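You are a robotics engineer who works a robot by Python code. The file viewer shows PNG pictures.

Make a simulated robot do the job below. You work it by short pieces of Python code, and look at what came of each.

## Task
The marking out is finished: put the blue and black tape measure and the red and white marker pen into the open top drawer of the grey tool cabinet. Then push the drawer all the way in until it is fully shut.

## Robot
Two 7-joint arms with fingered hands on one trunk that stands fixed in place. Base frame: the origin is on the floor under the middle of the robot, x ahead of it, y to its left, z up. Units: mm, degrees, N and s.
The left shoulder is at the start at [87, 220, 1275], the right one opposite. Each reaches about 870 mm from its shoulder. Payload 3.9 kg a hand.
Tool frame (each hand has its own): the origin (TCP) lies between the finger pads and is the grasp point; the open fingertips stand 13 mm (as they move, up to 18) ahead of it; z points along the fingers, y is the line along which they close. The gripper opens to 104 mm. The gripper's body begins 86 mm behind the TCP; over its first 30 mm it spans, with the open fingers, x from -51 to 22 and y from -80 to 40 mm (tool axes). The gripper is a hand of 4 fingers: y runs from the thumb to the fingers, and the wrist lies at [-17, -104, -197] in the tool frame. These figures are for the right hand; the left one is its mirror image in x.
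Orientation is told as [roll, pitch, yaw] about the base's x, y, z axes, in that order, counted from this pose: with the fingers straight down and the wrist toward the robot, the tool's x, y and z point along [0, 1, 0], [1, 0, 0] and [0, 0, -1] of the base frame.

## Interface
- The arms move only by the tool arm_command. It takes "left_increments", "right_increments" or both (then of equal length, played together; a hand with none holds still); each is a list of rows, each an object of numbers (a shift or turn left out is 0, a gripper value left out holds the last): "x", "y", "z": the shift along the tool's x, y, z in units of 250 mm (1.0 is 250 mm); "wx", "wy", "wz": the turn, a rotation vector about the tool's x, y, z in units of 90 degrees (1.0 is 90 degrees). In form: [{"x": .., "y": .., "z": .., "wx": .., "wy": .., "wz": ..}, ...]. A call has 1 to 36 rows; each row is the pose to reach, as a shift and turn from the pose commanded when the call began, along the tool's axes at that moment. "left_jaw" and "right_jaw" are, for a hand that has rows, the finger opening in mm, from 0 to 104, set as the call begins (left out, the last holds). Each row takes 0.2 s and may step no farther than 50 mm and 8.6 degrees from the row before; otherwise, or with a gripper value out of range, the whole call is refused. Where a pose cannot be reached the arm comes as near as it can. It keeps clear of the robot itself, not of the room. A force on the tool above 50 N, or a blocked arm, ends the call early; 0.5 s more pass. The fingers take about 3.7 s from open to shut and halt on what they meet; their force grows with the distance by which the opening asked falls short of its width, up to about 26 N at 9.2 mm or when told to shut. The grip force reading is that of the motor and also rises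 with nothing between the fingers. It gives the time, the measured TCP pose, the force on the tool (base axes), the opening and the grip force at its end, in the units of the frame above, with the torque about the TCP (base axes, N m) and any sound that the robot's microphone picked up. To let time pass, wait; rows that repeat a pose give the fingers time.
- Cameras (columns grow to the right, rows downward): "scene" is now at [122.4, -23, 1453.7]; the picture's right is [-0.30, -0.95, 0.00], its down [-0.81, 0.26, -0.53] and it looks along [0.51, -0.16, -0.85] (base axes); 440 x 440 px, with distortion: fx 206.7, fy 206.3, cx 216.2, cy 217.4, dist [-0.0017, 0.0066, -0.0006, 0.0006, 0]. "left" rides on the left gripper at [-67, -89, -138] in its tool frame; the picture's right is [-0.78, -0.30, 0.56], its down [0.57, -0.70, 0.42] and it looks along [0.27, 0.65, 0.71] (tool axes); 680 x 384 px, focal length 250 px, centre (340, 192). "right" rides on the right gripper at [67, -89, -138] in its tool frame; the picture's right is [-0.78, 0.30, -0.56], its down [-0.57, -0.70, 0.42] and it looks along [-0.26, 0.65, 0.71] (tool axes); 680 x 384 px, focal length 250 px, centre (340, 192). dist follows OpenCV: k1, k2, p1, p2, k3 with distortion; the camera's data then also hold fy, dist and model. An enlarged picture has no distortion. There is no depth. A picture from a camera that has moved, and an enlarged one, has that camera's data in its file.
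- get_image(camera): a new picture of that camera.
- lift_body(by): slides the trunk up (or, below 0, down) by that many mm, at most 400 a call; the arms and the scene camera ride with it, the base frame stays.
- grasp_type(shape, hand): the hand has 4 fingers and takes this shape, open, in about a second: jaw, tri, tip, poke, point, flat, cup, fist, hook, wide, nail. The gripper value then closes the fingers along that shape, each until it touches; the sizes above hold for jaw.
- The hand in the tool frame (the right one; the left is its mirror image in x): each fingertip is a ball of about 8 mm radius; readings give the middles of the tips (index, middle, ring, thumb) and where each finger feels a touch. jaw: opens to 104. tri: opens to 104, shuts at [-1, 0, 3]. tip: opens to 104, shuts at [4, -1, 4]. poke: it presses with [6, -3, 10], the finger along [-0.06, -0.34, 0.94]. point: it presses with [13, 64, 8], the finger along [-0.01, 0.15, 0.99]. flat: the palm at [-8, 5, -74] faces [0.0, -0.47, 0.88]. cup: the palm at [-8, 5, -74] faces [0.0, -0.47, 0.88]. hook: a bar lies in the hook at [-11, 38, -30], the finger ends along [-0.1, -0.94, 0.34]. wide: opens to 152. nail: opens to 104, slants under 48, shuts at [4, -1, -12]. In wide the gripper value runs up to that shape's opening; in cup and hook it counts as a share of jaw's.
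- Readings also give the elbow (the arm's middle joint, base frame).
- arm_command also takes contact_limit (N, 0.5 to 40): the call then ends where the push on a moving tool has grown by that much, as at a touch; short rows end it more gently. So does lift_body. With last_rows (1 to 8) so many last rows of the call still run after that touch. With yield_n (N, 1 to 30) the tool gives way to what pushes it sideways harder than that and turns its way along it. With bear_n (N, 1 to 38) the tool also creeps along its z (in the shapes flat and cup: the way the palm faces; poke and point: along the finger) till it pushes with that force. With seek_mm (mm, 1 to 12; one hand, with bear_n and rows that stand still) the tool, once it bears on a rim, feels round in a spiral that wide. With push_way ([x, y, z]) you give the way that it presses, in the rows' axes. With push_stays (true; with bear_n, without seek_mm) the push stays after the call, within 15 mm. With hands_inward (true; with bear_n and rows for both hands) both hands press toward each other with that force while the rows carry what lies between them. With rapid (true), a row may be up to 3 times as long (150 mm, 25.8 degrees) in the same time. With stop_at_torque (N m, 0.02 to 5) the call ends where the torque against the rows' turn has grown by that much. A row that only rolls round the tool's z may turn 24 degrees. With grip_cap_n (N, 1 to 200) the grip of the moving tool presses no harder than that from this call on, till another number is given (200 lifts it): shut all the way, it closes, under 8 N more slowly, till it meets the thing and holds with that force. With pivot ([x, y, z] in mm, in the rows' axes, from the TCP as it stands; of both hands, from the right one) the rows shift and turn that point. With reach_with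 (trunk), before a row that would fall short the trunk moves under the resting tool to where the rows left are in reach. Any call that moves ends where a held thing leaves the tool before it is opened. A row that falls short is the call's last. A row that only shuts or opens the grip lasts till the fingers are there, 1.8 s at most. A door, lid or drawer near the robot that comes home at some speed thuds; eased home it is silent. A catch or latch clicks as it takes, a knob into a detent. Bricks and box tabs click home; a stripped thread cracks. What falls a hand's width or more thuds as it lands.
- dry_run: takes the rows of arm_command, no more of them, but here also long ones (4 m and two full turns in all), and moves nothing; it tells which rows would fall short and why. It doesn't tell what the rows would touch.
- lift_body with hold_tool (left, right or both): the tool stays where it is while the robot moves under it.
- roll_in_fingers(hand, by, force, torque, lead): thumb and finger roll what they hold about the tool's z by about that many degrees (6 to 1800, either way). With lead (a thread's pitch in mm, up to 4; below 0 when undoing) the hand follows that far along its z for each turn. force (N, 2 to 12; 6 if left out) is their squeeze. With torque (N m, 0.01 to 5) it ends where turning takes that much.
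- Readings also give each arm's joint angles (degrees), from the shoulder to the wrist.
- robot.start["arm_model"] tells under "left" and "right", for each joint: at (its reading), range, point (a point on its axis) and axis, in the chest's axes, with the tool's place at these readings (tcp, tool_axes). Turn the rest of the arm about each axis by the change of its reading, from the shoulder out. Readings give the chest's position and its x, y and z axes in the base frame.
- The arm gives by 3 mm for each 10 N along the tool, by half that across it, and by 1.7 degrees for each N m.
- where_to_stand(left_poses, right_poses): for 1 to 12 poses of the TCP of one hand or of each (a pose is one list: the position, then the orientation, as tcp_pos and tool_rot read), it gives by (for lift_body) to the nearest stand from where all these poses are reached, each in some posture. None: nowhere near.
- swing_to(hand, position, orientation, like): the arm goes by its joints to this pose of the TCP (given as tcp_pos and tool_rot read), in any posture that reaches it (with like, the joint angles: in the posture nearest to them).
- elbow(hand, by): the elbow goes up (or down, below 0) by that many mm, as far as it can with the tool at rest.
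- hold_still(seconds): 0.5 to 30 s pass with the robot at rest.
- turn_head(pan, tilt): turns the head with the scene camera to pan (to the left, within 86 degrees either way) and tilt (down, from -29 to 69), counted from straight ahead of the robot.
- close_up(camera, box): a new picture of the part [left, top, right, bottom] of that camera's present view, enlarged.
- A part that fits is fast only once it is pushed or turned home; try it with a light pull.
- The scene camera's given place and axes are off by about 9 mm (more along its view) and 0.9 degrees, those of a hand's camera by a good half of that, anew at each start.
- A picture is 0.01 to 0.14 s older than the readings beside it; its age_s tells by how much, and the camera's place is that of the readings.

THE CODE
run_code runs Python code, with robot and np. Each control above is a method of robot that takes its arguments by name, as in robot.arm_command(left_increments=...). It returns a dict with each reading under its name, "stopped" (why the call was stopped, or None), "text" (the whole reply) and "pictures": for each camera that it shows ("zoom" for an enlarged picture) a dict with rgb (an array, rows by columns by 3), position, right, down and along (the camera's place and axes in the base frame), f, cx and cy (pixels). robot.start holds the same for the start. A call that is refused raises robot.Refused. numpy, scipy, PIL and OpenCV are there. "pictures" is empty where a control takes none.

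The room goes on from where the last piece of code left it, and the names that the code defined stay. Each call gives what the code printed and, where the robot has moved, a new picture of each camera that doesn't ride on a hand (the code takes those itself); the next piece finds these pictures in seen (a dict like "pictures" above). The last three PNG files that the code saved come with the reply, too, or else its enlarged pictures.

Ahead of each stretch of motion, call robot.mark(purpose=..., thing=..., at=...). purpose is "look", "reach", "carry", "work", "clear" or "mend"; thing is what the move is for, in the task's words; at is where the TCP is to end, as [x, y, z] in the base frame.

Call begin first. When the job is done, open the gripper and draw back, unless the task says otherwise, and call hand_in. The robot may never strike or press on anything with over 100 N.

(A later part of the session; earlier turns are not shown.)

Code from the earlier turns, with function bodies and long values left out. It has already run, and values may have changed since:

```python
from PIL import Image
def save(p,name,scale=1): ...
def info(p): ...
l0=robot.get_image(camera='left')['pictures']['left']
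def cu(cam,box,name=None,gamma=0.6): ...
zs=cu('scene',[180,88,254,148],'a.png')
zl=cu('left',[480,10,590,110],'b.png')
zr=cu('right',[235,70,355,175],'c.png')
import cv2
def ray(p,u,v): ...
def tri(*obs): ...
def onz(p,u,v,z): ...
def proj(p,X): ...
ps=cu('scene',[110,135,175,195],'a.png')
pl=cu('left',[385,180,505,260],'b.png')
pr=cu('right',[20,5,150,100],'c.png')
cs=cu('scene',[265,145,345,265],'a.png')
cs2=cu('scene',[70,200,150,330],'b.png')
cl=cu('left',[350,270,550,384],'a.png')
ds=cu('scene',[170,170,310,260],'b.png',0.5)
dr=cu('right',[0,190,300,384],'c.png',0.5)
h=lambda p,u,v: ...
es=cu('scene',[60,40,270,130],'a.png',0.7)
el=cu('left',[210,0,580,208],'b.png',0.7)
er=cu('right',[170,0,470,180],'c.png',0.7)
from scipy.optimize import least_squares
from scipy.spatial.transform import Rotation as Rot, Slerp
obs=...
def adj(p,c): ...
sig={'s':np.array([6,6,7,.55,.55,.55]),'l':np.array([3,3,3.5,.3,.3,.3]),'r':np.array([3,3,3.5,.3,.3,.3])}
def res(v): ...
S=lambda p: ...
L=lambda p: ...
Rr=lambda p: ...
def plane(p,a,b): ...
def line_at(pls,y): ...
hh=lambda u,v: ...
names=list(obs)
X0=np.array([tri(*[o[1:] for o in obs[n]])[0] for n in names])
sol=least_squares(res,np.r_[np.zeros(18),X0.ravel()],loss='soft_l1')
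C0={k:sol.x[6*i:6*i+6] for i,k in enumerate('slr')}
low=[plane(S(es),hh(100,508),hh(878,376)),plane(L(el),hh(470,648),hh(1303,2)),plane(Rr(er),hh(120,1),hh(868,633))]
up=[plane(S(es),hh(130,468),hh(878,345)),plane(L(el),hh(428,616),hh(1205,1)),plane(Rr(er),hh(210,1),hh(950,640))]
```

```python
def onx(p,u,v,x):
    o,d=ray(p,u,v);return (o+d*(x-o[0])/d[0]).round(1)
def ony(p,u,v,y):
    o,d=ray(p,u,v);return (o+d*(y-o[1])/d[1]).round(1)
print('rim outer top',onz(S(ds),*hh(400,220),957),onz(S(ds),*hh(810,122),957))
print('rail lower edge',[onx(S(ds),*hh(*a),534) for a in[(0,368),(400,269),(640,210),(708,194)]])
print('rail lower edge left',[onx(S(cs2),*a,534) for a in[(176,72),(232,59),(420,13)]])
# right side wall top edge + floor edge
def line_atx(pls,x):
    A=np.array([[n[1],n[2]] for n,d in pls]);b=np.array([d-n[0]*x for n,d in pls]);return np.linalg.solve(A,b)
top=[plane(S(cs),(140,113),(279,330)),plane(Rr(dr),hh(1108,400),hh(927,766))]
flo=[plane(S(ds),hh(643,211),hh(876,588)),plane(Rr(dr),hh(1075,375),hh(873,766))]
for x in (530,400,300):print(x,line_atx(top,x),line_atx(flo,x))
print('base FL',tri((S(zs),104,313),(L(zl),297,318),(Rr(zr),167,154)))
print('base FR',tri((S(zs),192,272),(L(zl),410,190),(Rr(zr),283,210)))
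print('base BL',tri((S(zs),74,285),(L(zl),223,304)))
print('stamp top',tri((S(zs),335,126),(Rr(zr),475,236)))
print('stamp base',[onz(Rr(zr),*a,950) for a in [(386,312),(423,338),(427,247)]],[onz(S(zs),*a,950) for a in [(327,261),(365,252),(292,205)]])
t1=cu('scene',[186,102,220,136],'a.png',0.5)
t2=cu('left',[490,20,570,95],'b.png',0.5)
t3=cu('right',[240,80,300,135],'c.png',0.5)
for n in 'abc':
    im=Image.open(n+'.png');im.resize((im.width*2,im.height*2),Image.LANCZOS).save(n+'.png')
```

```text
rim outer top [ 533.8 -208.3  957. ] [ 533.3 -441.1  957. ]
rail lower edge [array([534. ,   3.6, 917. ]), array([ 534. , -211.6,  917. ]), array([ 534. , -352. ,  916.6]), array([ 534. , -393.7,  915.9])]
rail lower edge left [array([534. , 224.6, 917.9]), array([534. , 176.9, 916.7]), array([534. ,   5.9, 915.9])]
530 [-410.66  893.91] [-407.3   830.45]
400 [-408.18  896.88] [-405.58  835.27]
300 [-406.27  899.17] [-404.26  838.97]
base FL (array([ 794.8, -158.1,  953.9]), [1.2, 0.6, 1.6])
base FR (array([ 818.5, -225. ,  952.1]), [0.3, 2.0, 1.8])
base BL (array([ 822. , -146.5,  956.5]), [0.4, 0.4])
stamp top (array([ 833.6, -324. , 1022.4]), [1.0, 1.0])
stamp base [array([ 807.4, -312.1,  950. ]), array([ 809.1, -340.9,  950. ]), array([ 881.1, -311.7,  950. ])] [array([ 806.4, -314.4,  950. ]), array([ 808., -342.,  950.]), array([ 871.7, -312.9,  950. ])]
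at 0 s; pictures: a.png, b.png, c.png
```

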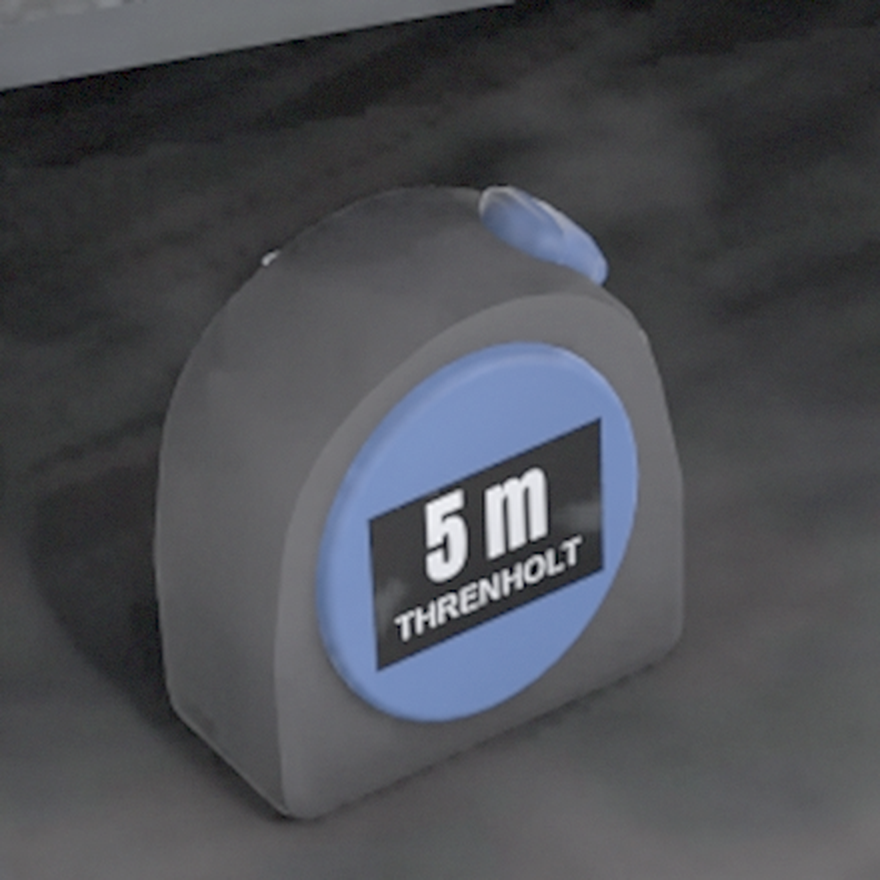

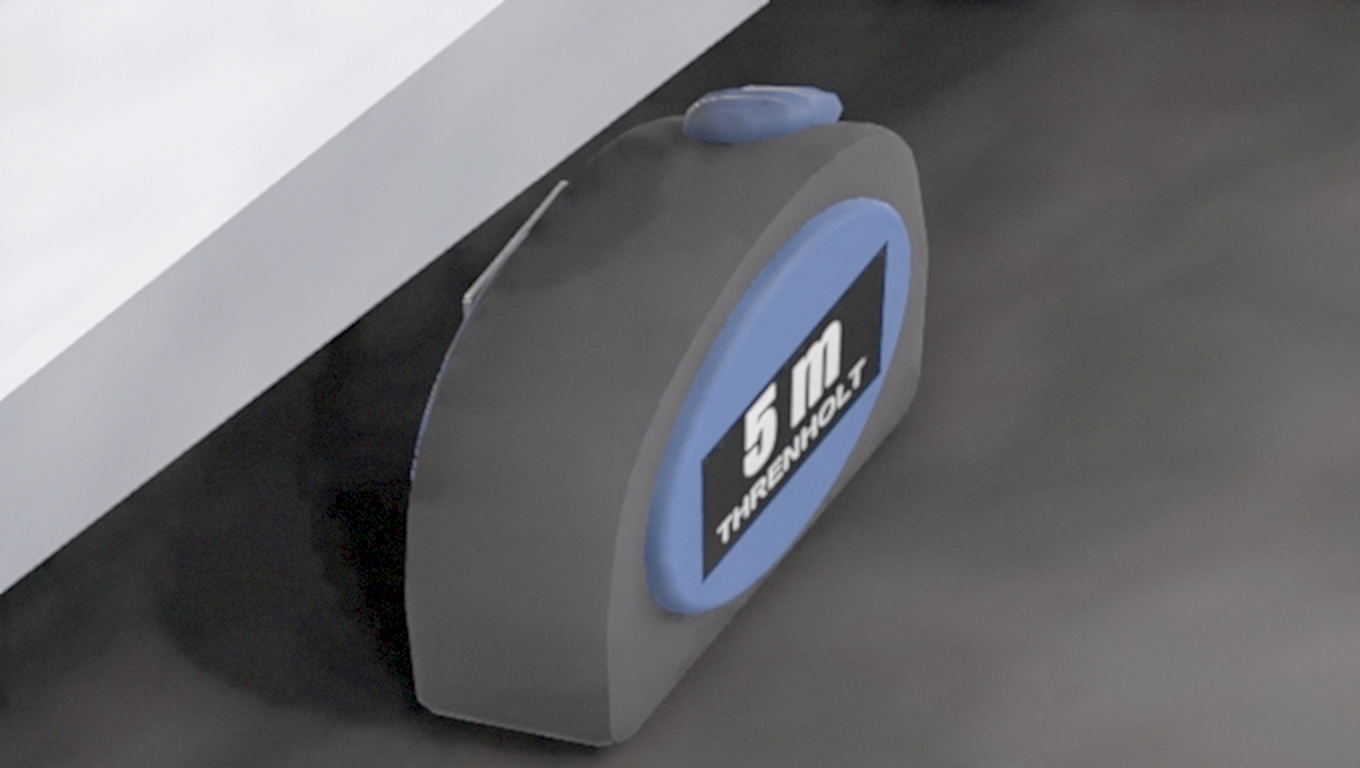

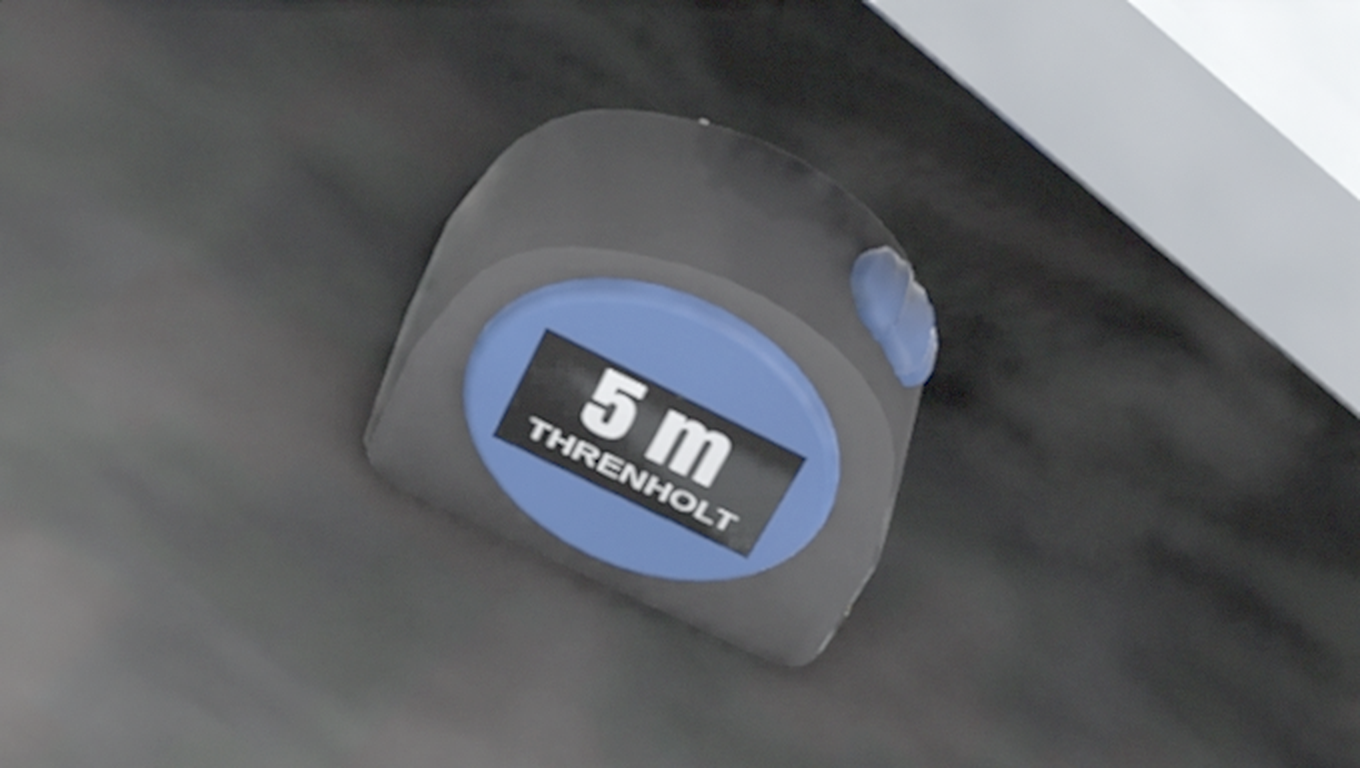

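```python
for z in (905,914):
  print(z,'front top R',[onz(S(cs),*a,z) for a in[(309,322),(319,337)]],'L',[onz(S(cs2),*a,z) for a in[(186,351),(187,371)]])
print('handle',[onz(S(cs),*a,900) for a in[(293,350),(316,387)]],[onz(S(cs2),*a,900) for a in[(224,364),(227,414)]])
print('pen ends',onz(S(ps),101,162,958.5),onz(L(pl),120,139,958.5),onz(L(pl),553,268,958.5))
print('pen width',np.linalg.norm(onz(L(pl),400,192,958.5)-onz(L(pl),384,248,958.5)))
k1=cu('scene',[0,0,150,150],'a.png',0.6)
k2=cu('scene',[280,0,440,130],'b.png',0.6)
k3=cu('scene',[80,160,350,380],'c.png',0.7)
for n in 'abc':
    im=Image.open(n+'.png');im.resize((im.width*2,im.height*2),Image.LANCZOS).save(n+'.png')
print(proj(S(k1),l0['position'])*2, k1['f']*2/((l0['position']-k1['position'])@k1['along']))
R0=np.array([[0,1,0],[1,0,0],[0,0,-1.]]).T
def rpy2R(r):return Rot.from_euler('xyz',r,degrees=True).as_matrix()@R0
def R2rpy(R):return Rot.from_matrix(R@R0.T).as_euler('xyz',degrees=True)
st=robot.start
for hd,k in(('left',k1),('right',k2)):
    R=rpy2R(st[hd+'_tool_rot']);P=np.array(st[hd+'_tcp_pos'])
    print(hd,[(proj(S(k),P+R@t)*2).round() for t in np.array(st[hd+'_fingertips'])],[(proj(k,P+R@t)*2).round() for t in np.array(st[hd+'_fingertips'])])
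```

```text
905 front top R [array([ 294.7, -429.7,  905. ]), array([ 280.5, -429.6,  905. ])] L [array([294.3, 227.5, 905. ]), array([280. , 227.2, 905. ])]
914 front top R [array([ 292., -423.,  914.]), array([ 278. , -422.9,  914. ])] L [array([291.6, 223.5, 914. ]), array([277.6, 223.2, 914. ])]
handle [array([ 278.1, -406.5,  900. ]), array([ 244.9, -405.9,  900. ])] [array([278.1, 203.5, 900. ]), array([243.6, 203.1, 900. ])]
pen ends [743.2 110.8 958.5] [740.1 110.  958.5] [626.6  24.  958.5]
pen width 18.693849255838135
[434.77 248.31] 4.405875464442164
left [array([510., 577.]), array([446., 588.]), array([372., 591.]), array([465., 769.])] [array([508., 588.]), array([445., 599.]), array([372., 601.]), array([461., 775.])]
right [array([ 60., 474.]), array([110., 467.]), array([171., 449.]), array([261., 633.])] [array([ 45., 480.]), array([ 95., 473.]), array([156., 455.]), array([244., 634.])]
at 0 s; pictures: a.png, b.png, c.png
```

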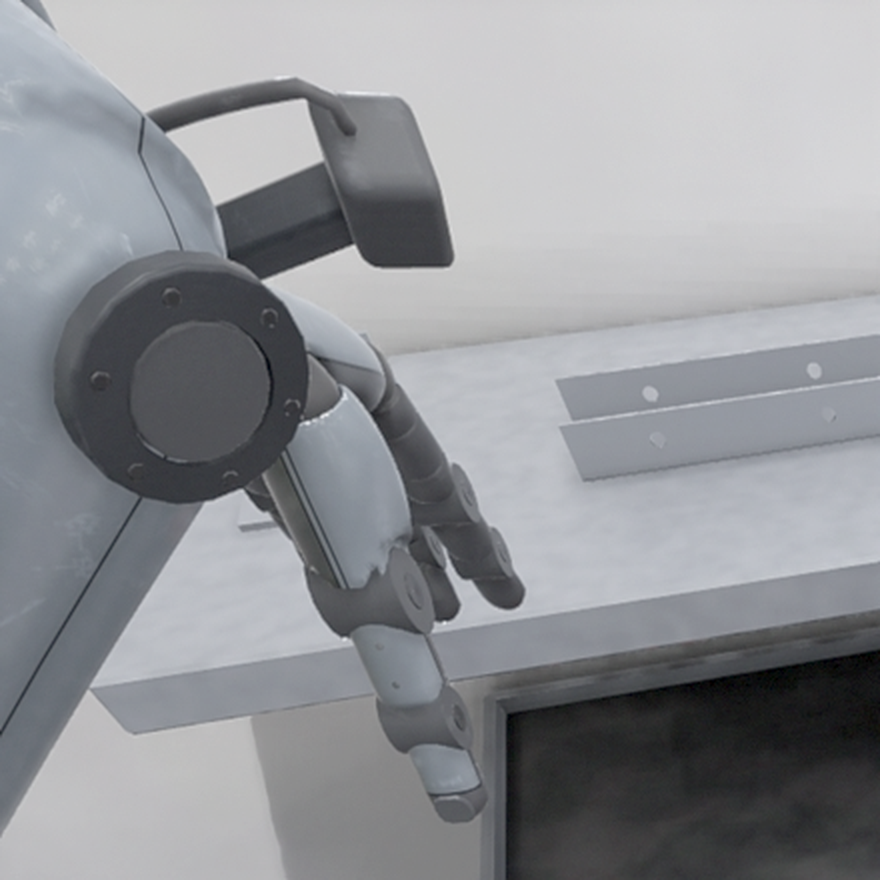

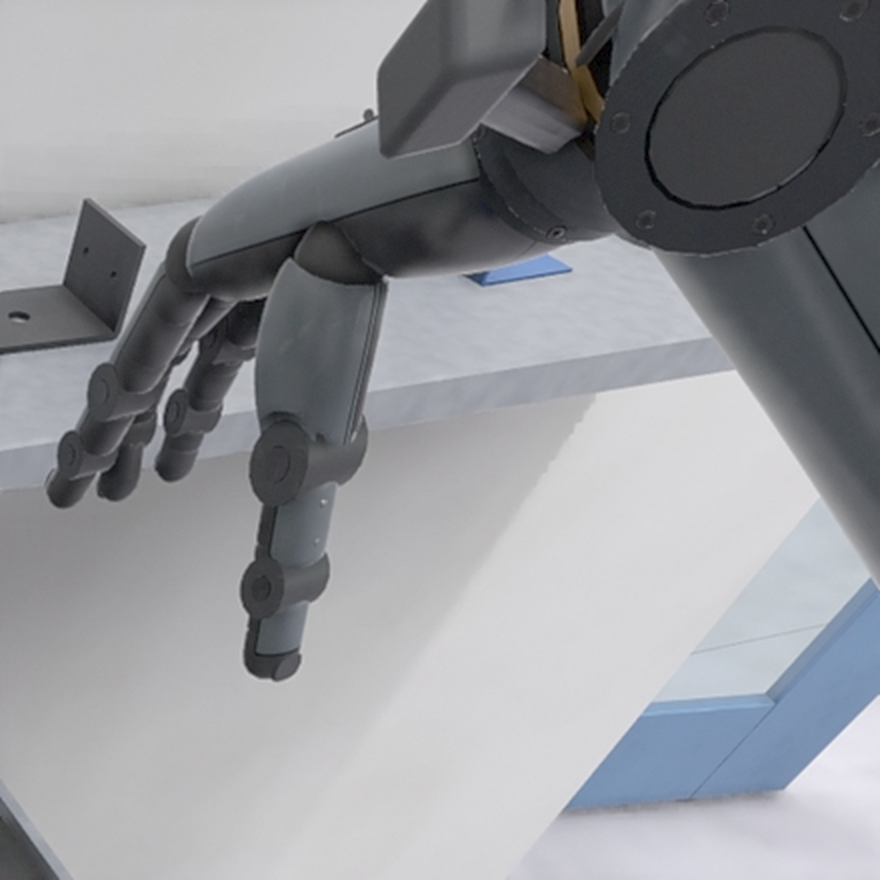

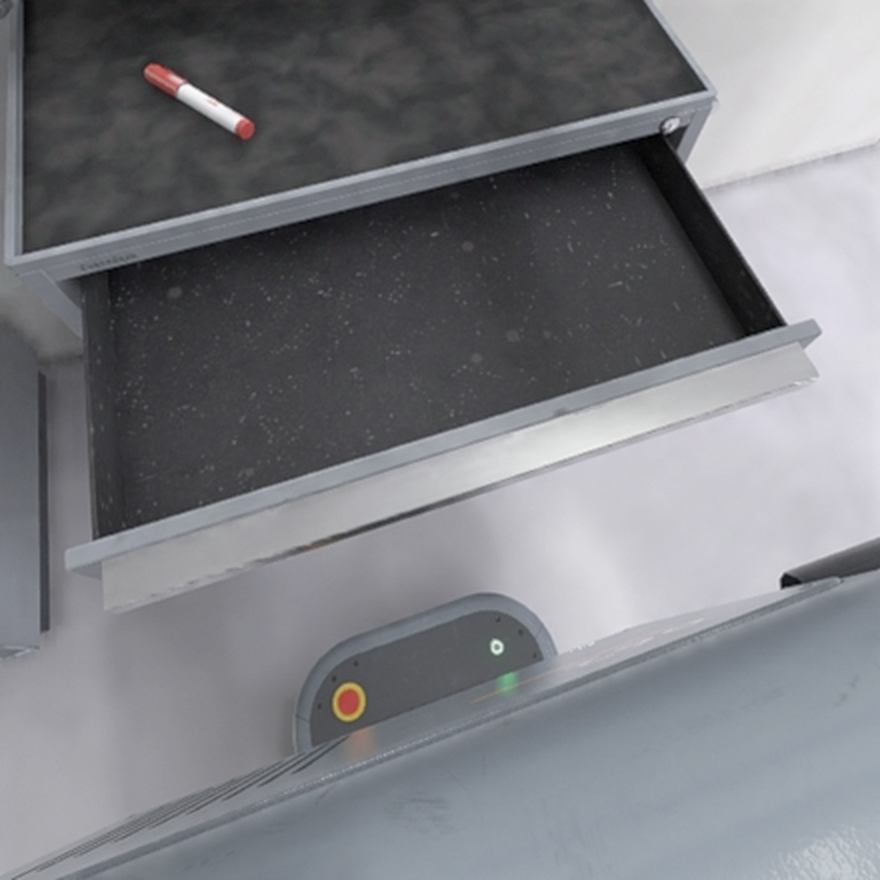

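```python
cur=dict(robot.start)
def upd(r):
    for k,v in r.items():
        if k not in('pictures',):cur[k]=v
    return r
def pose(hd):return np.array(cur[hd+'_tcp_pos'],float),rpy2R(cur[hd+'_tool_rot'])
def rows_of(hd,poses,base=None):
    P,R=base or pose(hd);out=[]
    for p,r in poses:
        d=R.T@(np.array(p)-P)/250;w=Rot.from_matrix(R.T@r).as_rotvec(degrees=True)/90
        out.append(dict(zip(('x','y','z','wx','wy','wz'),map(float,np.r_[d,w]))))
    return out
UP=np.array([0,0,1.])
def Rz(a):return Rot.from_euler('z',a,degrees=True).as_matrix()
def Ry(a):return Rot.from_euler('y',a,degrees=True).as_matrix()
def Rx(a):return Rot.from_euler('x',a,degrees=True).as_matrix()
def frame(n,u,th):
    t=np.radians(th);z=np.cos(t)*n-np.sin(t)*u;x=np.sin(t)*n+np.cos(t)*u
    return np.column_stack([x,np.cross(z,x),z])
n=Rz(18.9)@[1,0,0];TH=22
Rg=frame(n,UP,TH)
lab=np.array([801.5,-191.3,985.8])
Pg=lab+n*13+UP*5
def Rplace(yaw):return frame(-UP,Rz(yaw)@[0,1,0],TH)
print(Pg,R2rpy(Rg))
for yaw,pp in[(-70,[420,-230,865]),(-45,[420,-230,865]),(-20,[430,-230,865]),(0,[430,-230,865]),(30,[430,-200,865])]:
    ps_=[(Pg-n*130+UP*40,Rg),(Pg-n*60,Rg),(Pg,Rg),(Pg+[-150,0,30],Rg),(np.array(pp)+[20,0,150],Rplace(yaw)),(pp,Rplace(yaw))]
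    r=robot.dry_run(right_increments=rows_of('right',ps_));print(yaw,r['text'])
print(r.keys())
```

```text
[ 813.8  -187.09  990.8 ] [ 68.    0.  -71.1]
-70 right hand would fall short: row 5, 6 (row 5: the arm would meet the robot's body; short by 62.0 mm and 26.0 degrees; another posture of the arm reaches the last pose; with reach_with the robot looks for a place from which the rows are in reach)
right fingertips at the last pose, as now bent (base frame): [[450.0, -281.0, 858.0], [430.0, -290.0, 866.0], [410.0, -296.0, 878.0], [399.0, -173.0, 864.0]]
-45 every row is in reach
right fingertips at the last pose, as now bent (base frame): [[469.0, -264.0, 858.0], [454.0, -280.0, 866.0], [439.0, -294.0, 878.0], [377.0, -187.0, 864.0]]
-20 every row is in reach
right fingertips at the last pose, as now bent (base frame): [[489.0, -240.0, 858.0], [483.0, -261.0, 866.0], [475.0, -280.0, 878.0], [374.0, -209.0, 864.0]]
0 every row is in reach
right fingertips at the last pose, as now bent (base frame): [[489.0, -219.0, 858.0], [490.0, -241.0, 866.0], [489.0, -262.0, 878.0], [370.0, -230.0, 864.0]]
30 every row is in reach
right fingertips at the last pose, as now bent (base frame): [[476.0, -161.0, 858.0], [488.0, -180.0, 866.0], [497.0, -198.0, 878.0], [378.0, -230.0, 864.0]]
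dict_keys(['stopped', 'text', 'every row is in reach', 'right fingertips at the last pose, as now bent (base frame)', 'pictures'])
at 0 s; pictures: scene
```

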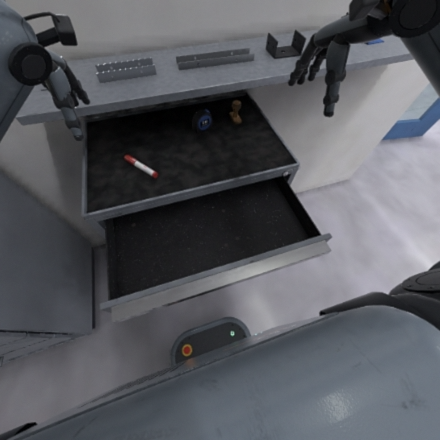

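```python
from scipy.interpolate import CubicSpline, PchipInterpolator
def bez(pts,t):
    p=[np.array(x,float) for x in pts]
    while len(p)>1:p=[a*(1-t)+b*t for a,b in zip(p,p[1:])]
    return p[0]
def sm(t):
    t=min(1,max(0,t));return t*t*(3-2*t)
def slerp(Ra,Rb,t):return Ra@Rot.from_rotvec(Rot.from_matrix(Ra.T@Rb).as_rotvec()*t).as_matrix()
def sample(fn,step=35,ang=7,ease=True):
    ts=np.linspace(0,1,401);P=[fn(t) for t in ts]
    c=np.r_[0,np.cumsum([max(np.linalg.norm(a[0]-b[0])/step,np.degrees(Rot.from_matrix(a[1].T@b[1]).magnitude())/ang,1e-9) for a,b in zip(P,P[1:])])]
    N=int(np.ceil(c[-1]+(1.8 if ease else 0)));w=np.ones(N)
    if ease and N>=4:w[0]=w[-1]=.35;w[1]=w[-2]=.75
    s=np.cumsum(w)/w.sum()*c[-1]
    return [fn(np.interp(x,c,ts)) for x in s]
def path(pts,Ra,Rb,t0=0,t1=1,**k):
    return sample(lambda t:(bez(pts,t),slerp(Ra,Rb,sm((t-t0)/(t1-t0)))),**k)
boxes={'shelf':([730,-900,1121],[980,400,1148]),'cab':([532,-448,0],[960,248,958]),'dfront':([243,-425,830],[293,226,915]),'stamp':([805,-343,950],[880,-307,1025]),
 'dR':([290,-410,835],[534,-402,905]),'dL':([290,200,835],[534,208,905])}
def spheres(hd,P,R):
    s=1 if hd=='right' else -1
    L_=[([-17,-104,-197],48,'wrist'),([-17,-71,-153],36,'w7'),([69,-93,-143],22,'cam'),([-15,-40,-110],38,'palm'),([5,20,-85],22,'kn1'),([-33,20,-85],20,'kn3'),([12,59,3],9,'idx'),([-11,60,4],9,'mid'),([-38,55,-35],12,'ring'),([12,55,-35],12,'idxm'),([0,-60,1],10,'th'),([0,-55,-45],18,'thm')]
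    return [(P+R@(np.array(c)*[s,1,1]),r,nm) for c,r,nm in L_]
def clear(hd,poses):
    best={}
    for i,(P,R) in enumerate(poses):
        for c,r,nm in spheres(hd,np.array(P,float),R):
            for b,(lo,hi) in boxes.items():
                d=np.linalg.norm(np.maximum(0,np.maximum(np.array(lo)-c,c-np.array(hi))))-r
                if b not in best or d<best[b][0]:best[b]=(round(d),nm,i)
    return best
P0,Ra=pose('right')
Ppre=Pg-n*65+UP*8
pa=path([P0,P0+[60,40,-110],Ppre-n*130+UP*25,Ppre],Ra,Rg,0,0.9)
print(len(pa),clear('right',pa),clear('right',[(Pg,Rg),(Pg+UP*12,Rg)]))
print(robot.dry_run(right_increments=rows_of('right',pa+[(Pg,Rg)]))['text'])
# distance to the left hand
PL,RL=pose('left')
print(min(np.linalg.norm(a[0]-b[0])-a[1]-b[1] for p,r in pa for a in spheres('right',p,r) for b in spheres('left',PL,RL)))
```

```text
18 {'shelf': (70, 'idx', 11), 'cab': (7, 'ring', 17), 'dfront': (197, 'wrist', 13), 'stamp': (44, 'idx', 17), 'dR': (162, 'kn3', 13), 'dL': (353, 'wrist', 17)} {'shelf': (25, 'cam', 1), 'cab': (-1, 'ring', 0), 'dfront': (288, 'wrist', 0), 'stamp': (44, 'ring', 1), 'dR': (250, 'wrist', 0), 'dL': (336, 'wrist', 0)}
every row is in reach
right fingertips at the last pose, as now bent (base frame): [[840.0, -240.0, 1001.0], [833.0, -243.0, 979.0], [821.0, -247.0, 959.0], [795.0, -129.0, 991.0]]
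249.051066056762
at 0 s; pictures: scene
```

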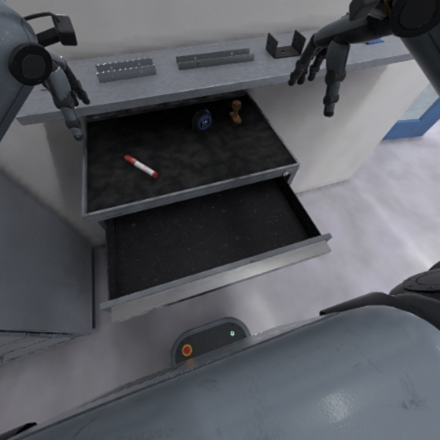

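```python
def show(r,hd):
    upd(r);print('stopped:',r['stopped'],'t',r.get('time_s'))
    for k,v in r.items():
        if k.startswith(hd) or (k not in('pictures','text','stopped','time_s','chest axes','head pan, tilt','trunk travel left (down, up)') and not k.startswith(('left','right'))):print(' ',k,v)
def go(hd,poses,jaw=None,base=None,**k):
    a={hd+'_increments':rows_of(hd,poses,base)}
    if jaw is not None:a[hd+'_jaw']=jaw
    r=robot.arm_command(**a,**k);show(r,hd);return r
def savg(p,name,scale=2,gamma=.6,pts=()):
    a=np.array(p['rgb']).astype(float)/255
    im=Image.fromarray((a**gamma*255).astype(np.uint8));im=im.resize((int(im.width*scale),int(im.height*scale)),Image.LANCZOS)
    a=np.array(im)
    for X in pts:
        u,v=proj(p,X)*scale+(scale-1)/2
        cv2.circle(a,(int(round(u)),int(round(v))),3,(0,255,0),-1)
    Image.fromarray(a).save(name)
Ppre=Pg-n*60+UP*14
robot.mark(purpose='reach',thing='blue and black tape measure',at=Pg.round().tolist())
show(robot.grasp_type(shape='tri',hand='right'),'right')
P0,Ra=pose('right')
pa=path([P0,P0+[60,40,-110],Ppre-n*130+UP*25,Ppre],Ra,Rg,0,0.9)
r=go('right',pa)
labpts=[sol.x[18:].reshape(-1,3)[names.index(k)] for k in('labTL','labBL','labTR','labBR')]
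r1=robot.get_image(camera='right')['pictures']['right'];savg(r1,'a.png',pts=labpts)
```

```text
stopped: None t 0.9
  right_tcp_pos [486.6, -333.8, 1230.8]
  right_tool_rot [-0.1, 0.0, 0.0]
  right_force [-0.4, -1.4, 0.1]
  right_torque [0.02, 0.03, 0.0]
  right_finger_gap 103.7
  right_gripper_force 0.0
  right_shape tri
  right_fingertips [[12.5, 59.0, 2.9], [-10.4, 60.2, 4.0], [-30.0, -6.4, -50.9], [0.7, -60.0, 0.8]]
  right_joint angles [16.4, 75.1, 15.8, 131.3, 73.7, -96.0, 40.0]
  right_elbow [143.6, -500.7, 1211.5]
  chest position [0.6, 0.4, 1265.7]
stopped: None t 5.0
  right_tcp_pos [758.4, -205.6, 1005.3]
  right_tool_rot [68.0, 0.4, -71.2]
  right_force [1.1, 0.2, 0.2]
  right_torque [-0.03, 0.02, 0.03]
  right_finger_gap 103.9
  right_gripper_force 0.0
  right_shape tri
  right_fingertips [[12.5, 59.0, 2.9], [-10.4, 60.2, 4.0], [-29.7, -7.0, -54.3], [0.7, -60.0, 0.8]]
  right_joint angles [23.6, 12.6, -20.3, 76.3, -42.1, -47.6, 144.5]
  right_elbow [219.8, -265.3, 1017.2]
  right joints allow a turn about the tool's z of [180.0, -50.0]
  chest position [0.7, 0.8, 1265.2]
at 5 s; pictures: scene, a.png
```

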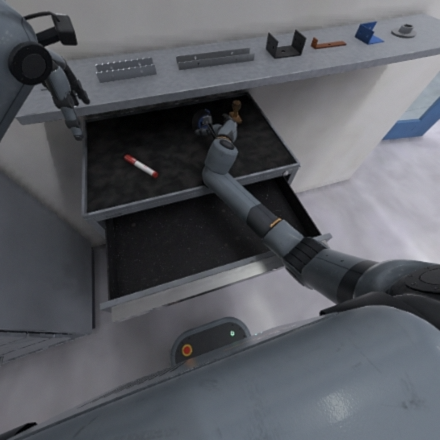

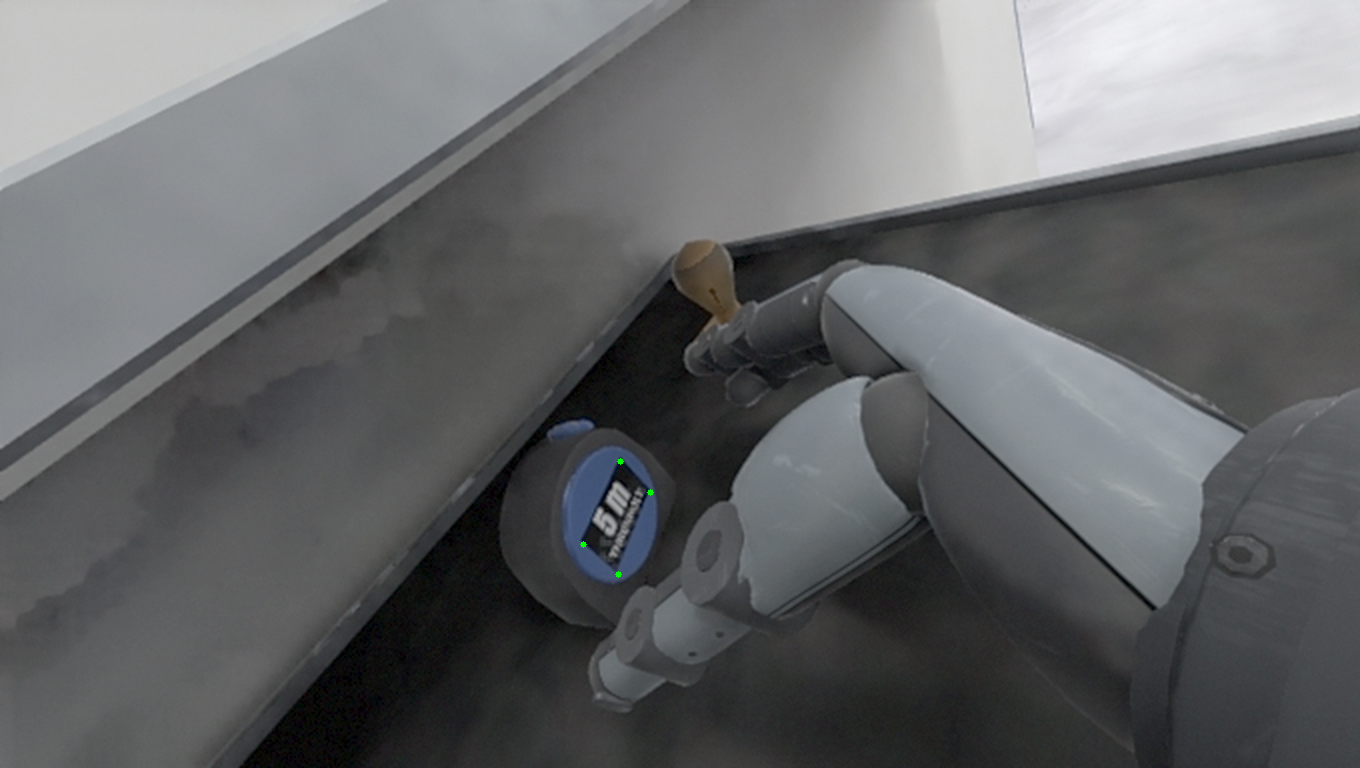

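```python
z1=cu('right',[235,200,365,325]);savg(z1,'a.png',pts=labpts,gamma=.5)
z2=cu('scene',[180,90,260,170]);P,R=pose('right');savg(S(z2),'b.png',pts=[P+R@t for t in np.array(cur['right_fingertips'])],gamma=.5)
```

```text
at 5 s; pictures: a.png, b.png
```

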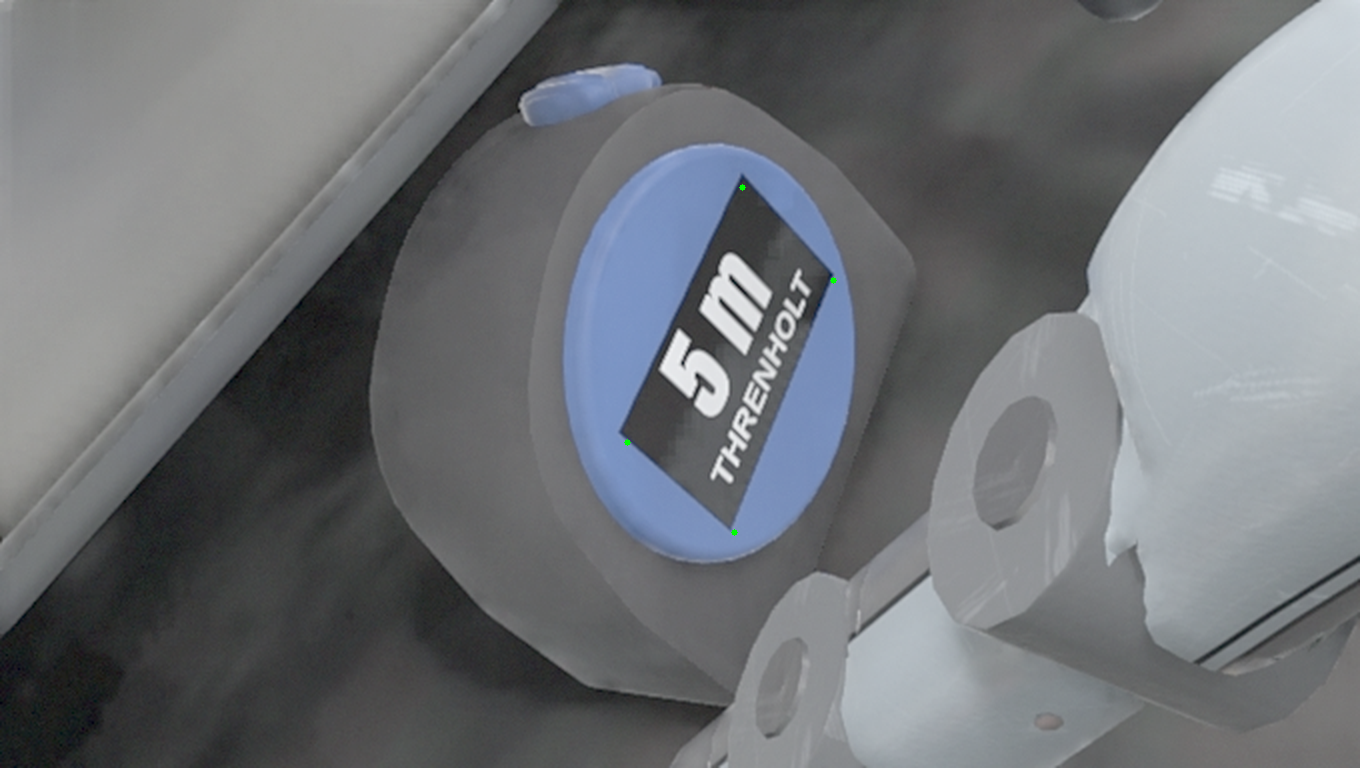

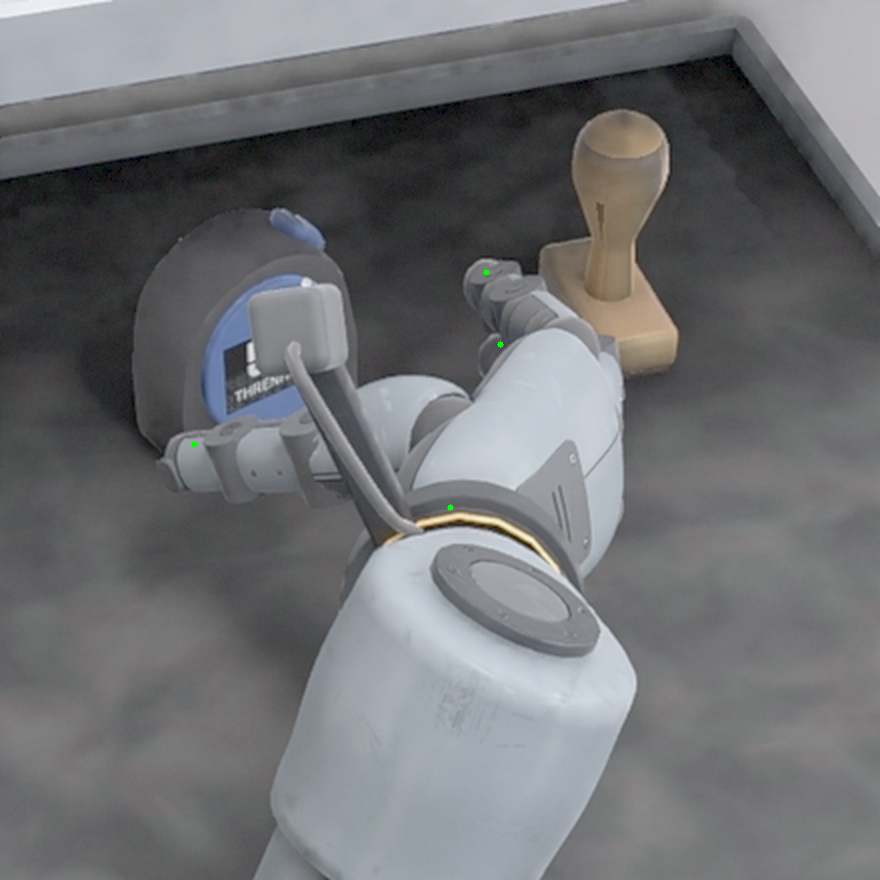

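```python
Pg=lab+n*12+UP*4.5
P0,Ra=pose('right')
pa=path([P0,Pg-n*25+UP*2,Pg],Ra,Rg,step=12)
r=go('right',pa,jaw=96,contact_limit=8)
if not r['stopped']:
    r=robot.arm_command(right_increments=[{}],right_jaw=55,grip_cap_n=14);show(r,'right')
z1=cu('right',[220,130,440,384]);savg(z1,'a.png',gamma=.5)
z2=cu('scene',[170,85,260,175]);savg(S(z2),'b.png',gamma=.5)
```

```text
stopped: stopped in row 5 (right hand): the arm was blocked (forearm on something outside); the commanded pose is now the measured one t 7.8
  right_tcp_pos [786.3, -197.7, 1017.9]
  right_tool_rot [69.0, -0.2, -70.9]
  right_force [-0.1, -0.2, 0.9]
  right_torque [-0.02, 0.0, -0.01]
  right_finger_gap 95.2
  right_gripper_force 0.1
  right_shape tri
  right_fingertips [[12.8, 53.0, 5.3], [-10.6, 56.4, 4.3], [-29.7, -7.0, -54.3], [-0.2, -55.7, 2.1]]
  right_joint angles [29.5, 11.0, -19.5, 68.9, -43.5, -45.7, 146.4]
  right_elbow [246.1, -252.3, 1029.5]
  right joints allow a turn about the tool's z of [170.0, -40.0]
  the right forearm leant on something, up to 47 N 
  chest position [-1.3, -0.7, 1264.7]
  hardest press of base, trunk or arm so far 44 N
  stops so far 1
  stopped in row 5 (right hand) the arm was blocked (forearm on something outside); the commanded pose is now the measured one
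at 8 s; hardest press of base, trunk or arm so far: 44 N; pictures: scene, a.png, b.png
```

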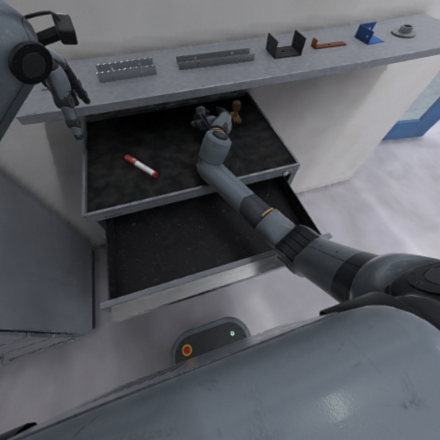

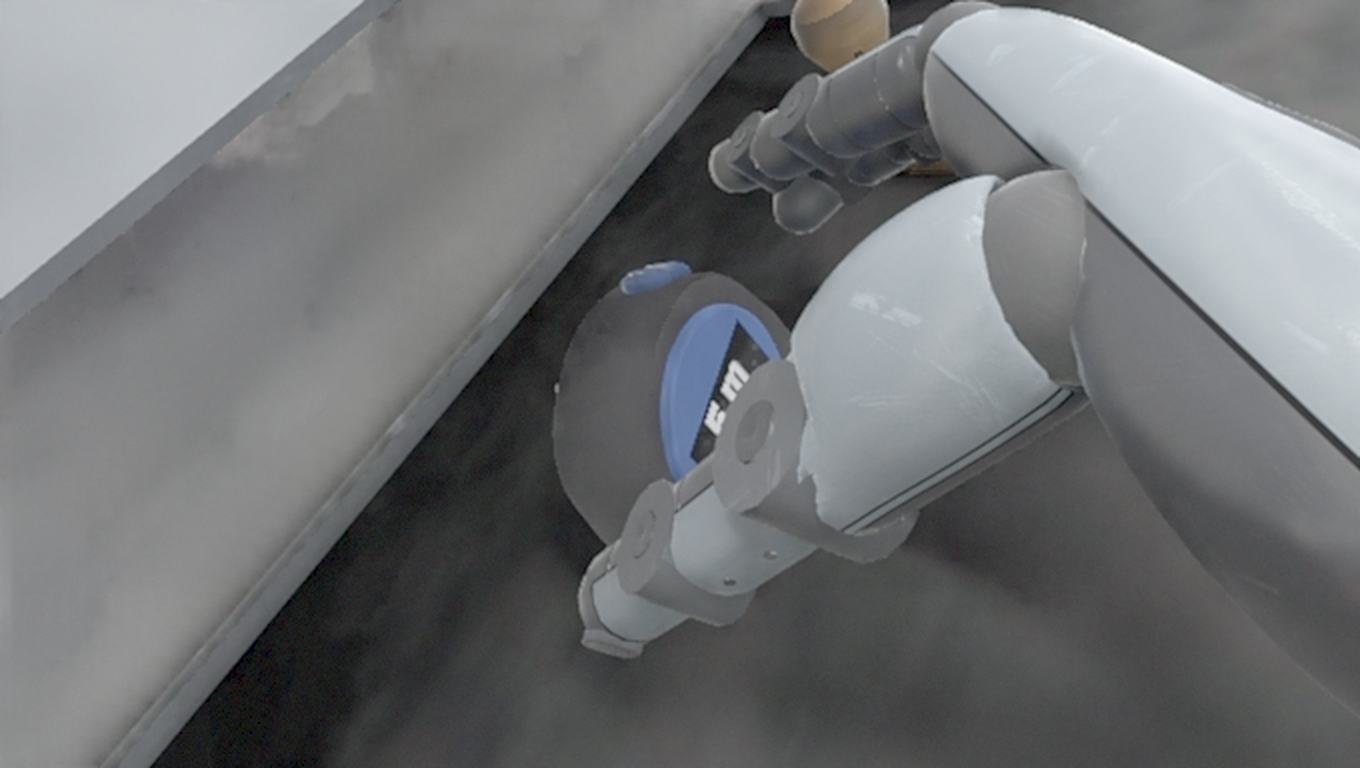

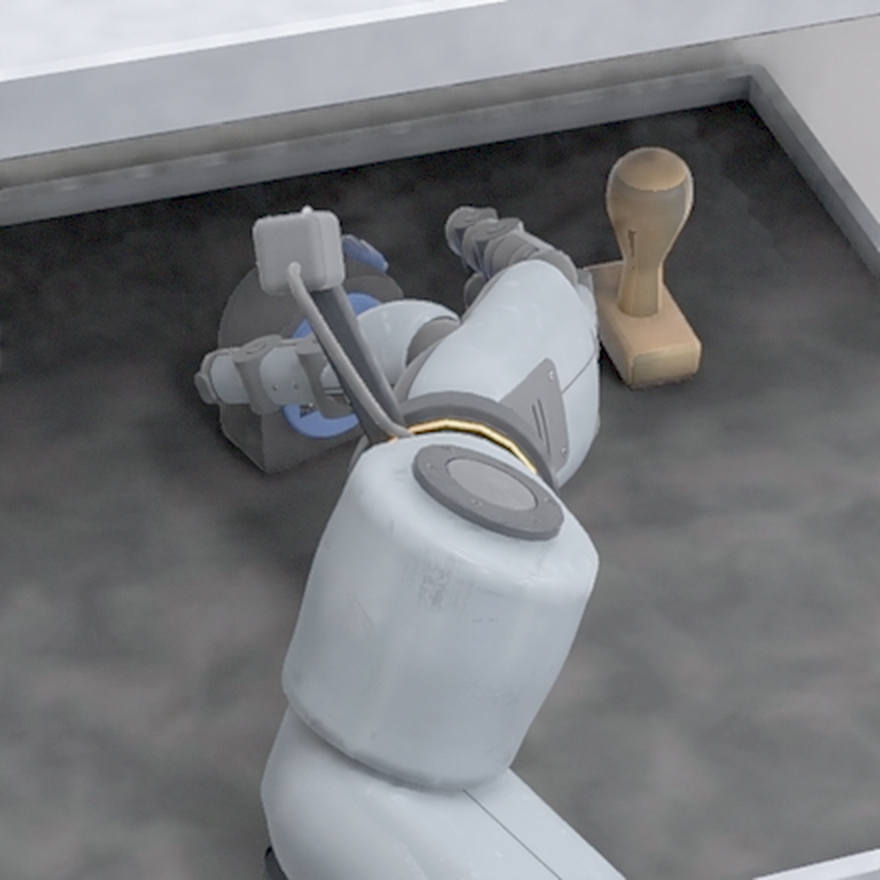

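```python
AM=robot.start['arm_model']
def fk(hd,q,chest=None):
    m=AM[hd];T=np.eye(4);pts=[];axs=[];Ts=[]
    c=np.array(chest if chest is not None else cur['chest position'],float)
    for i in range(7):
        a=np.array(m['axis'][i]);a=a/np.linalg.norm(a);p=np.array(m['point'][i])
        pts.append(T[:3,:3]@p+T[:3,3]+c);axs.append(T[:3,:3]@a)
        R=Rot.from_rotvec(a*np.radians(q[i]-m['at'][i])).as_matrix()
        M=np.eye(4);M[:3,:3]=R;M[:3,3]=p-R@p;T=T@M;Ts.append(T)
    return T[:3,:3]@m['tcp']+T[:3,3]+c,T[:3,:3]@np.array(m['tool_axes']).T,np.array(pts),np.array(axs)
q=cur['right_joint angles'];P,R,pts,axs=fk('right',q);print(P,R2rpy(R));print(pts);print(axs)
P,R,ptl,axl=fk('left',cur['left_joint angles']);print(ptl);print(axl)
print(r['text'])
z2=cu('scene',[170,100,330,260]);savg(S(z2),'a.png',gamma=.6,pts=[pts[5]+axs[5]*k for k in(-100,-75,-50,-25,0,25,50,75,100)]+[pts[4],pts[3]])
l1=robot.get_image(camera='left')['pictures']['left'];savg(L(l1),'b.png',pts=[pts[5]+axs[5]*k for k in(-100,-75,-50,-25,0,25,50,75,100)])
```

```text
[ 785.6  -196.85 1017.22] [ 69.    -0.12 -71.01]
[[  68.5  -154.1  1264.8 ]
 [  78.62 -222.86 1267.35]
 [ 121.07 -236.11 1192.82]
 [ 244.12 -253.22 1030.34]
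 [ 349.99 -221.24 1006.94]
 [ 572.39 -159.66 1071.81]
 [ 621.95 -177.56 1056.12]]
[[-0.   -0.96  0.3 ]
 [-0.87 -0.15 -0.47]
 [ 0.49 -0.15 -0.86]
 [ 0.34 -0.87  0.35]
 [ 0.93  0.38  0.04]
 [ 0.13 -0.42  0.9 ]
 [ 0.9  -0.33 -0.28]]
[[  68.5   152.9  1264.8 ]
 [  85.55  219.78 1273.47]
 [ 150.98  267.58 1242.56]
 [ 323.24  361.05 1183.86]
 [ 382.56  283.31 1240.59]
 [ 487.89  138.14 1399.87]
 [ 520.97  138.1  1355.95]]
[[ 0.   -0.96 -0.3 ]
 [ 0.55 -0.25  0.79]
 [-0.75 -0.55  0.36]
 [ 0.03 -0.57 -0.82]
 [-0.28  0.78 -0.56]
 [-0.65 -0.58 -0.49]
 [-0.6   0.    0.8 ]]
time_s: 7.8
left_tcp_pos: [593.0, 122.5, 1204.5]
left_tool_rot: [0.0, 0.0, 0.1]
left_force: [-0.2, -0.6, -0.5]
left_torque: [0.02, 0.0, -0.03]
left_finger_gap: 103.5
left_gripper_force: 0.0
left_shape: jaw
left_fingertips: [[-12.0, 59.1, 3.2], [10.8, 59.7, 3.9], [34.8, 60.1, 0.9], [-0.2, -59.6, 0.0]]
left_joint angles: [56.3, 42.1, -29.5, 114.6, 44.5, -106.0, 54.3]
left_elbow: [324.9, 362.0, 1184.5]
right_tcp_pos: [786.3, -197.7, 1017.9]
right_tool_rot: [69.0, -0.2, -70.9]
right_force: [-0.1, -0.2, 0.9]
right_torque: [-0.02, 0.0, -0.01]
right_finger_gap: 95.2
right_gripper_force: 0.1
right_shape: tri
right_fingertips: [[12.8, 53.0, 5.3], [-10.6, 56.4, 4.3], [-29.7, -7.0, -54.3], [-0.2, -55.7, 2.1]]
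right_joint angles: [29.5, 11.0, -19.5, 68.9, -43.5, -45.7, 146.4]
right_elbow: [246.1, -252.3, 1029.5]
right joints allow a turn about the tool's z of: [170.0, -40.0]
the right forearm leant on something, up to 47 N
trunk travel left (down, up): [-719.0, 221.0]
chest position: [-1.3, -0.7, 1264.7]
chest axes: [[1.0, 0.0007, 0.0009], [-0.0007, 1.0, 0.0], [-0.0009, 0.0, 1.0]]
head pan, tilt: [-17.6, 58.0]
hardest press of base, trunk or arm so far: 44 N
stops so far: 1
stopped in row 5 (right hand): the arm was blocked (forearm on something outside); the commanded pose is now the measured one
at 8 s; hardest press of base, trunk or arm so far: 44 N; pictures: a.png, b.png
```

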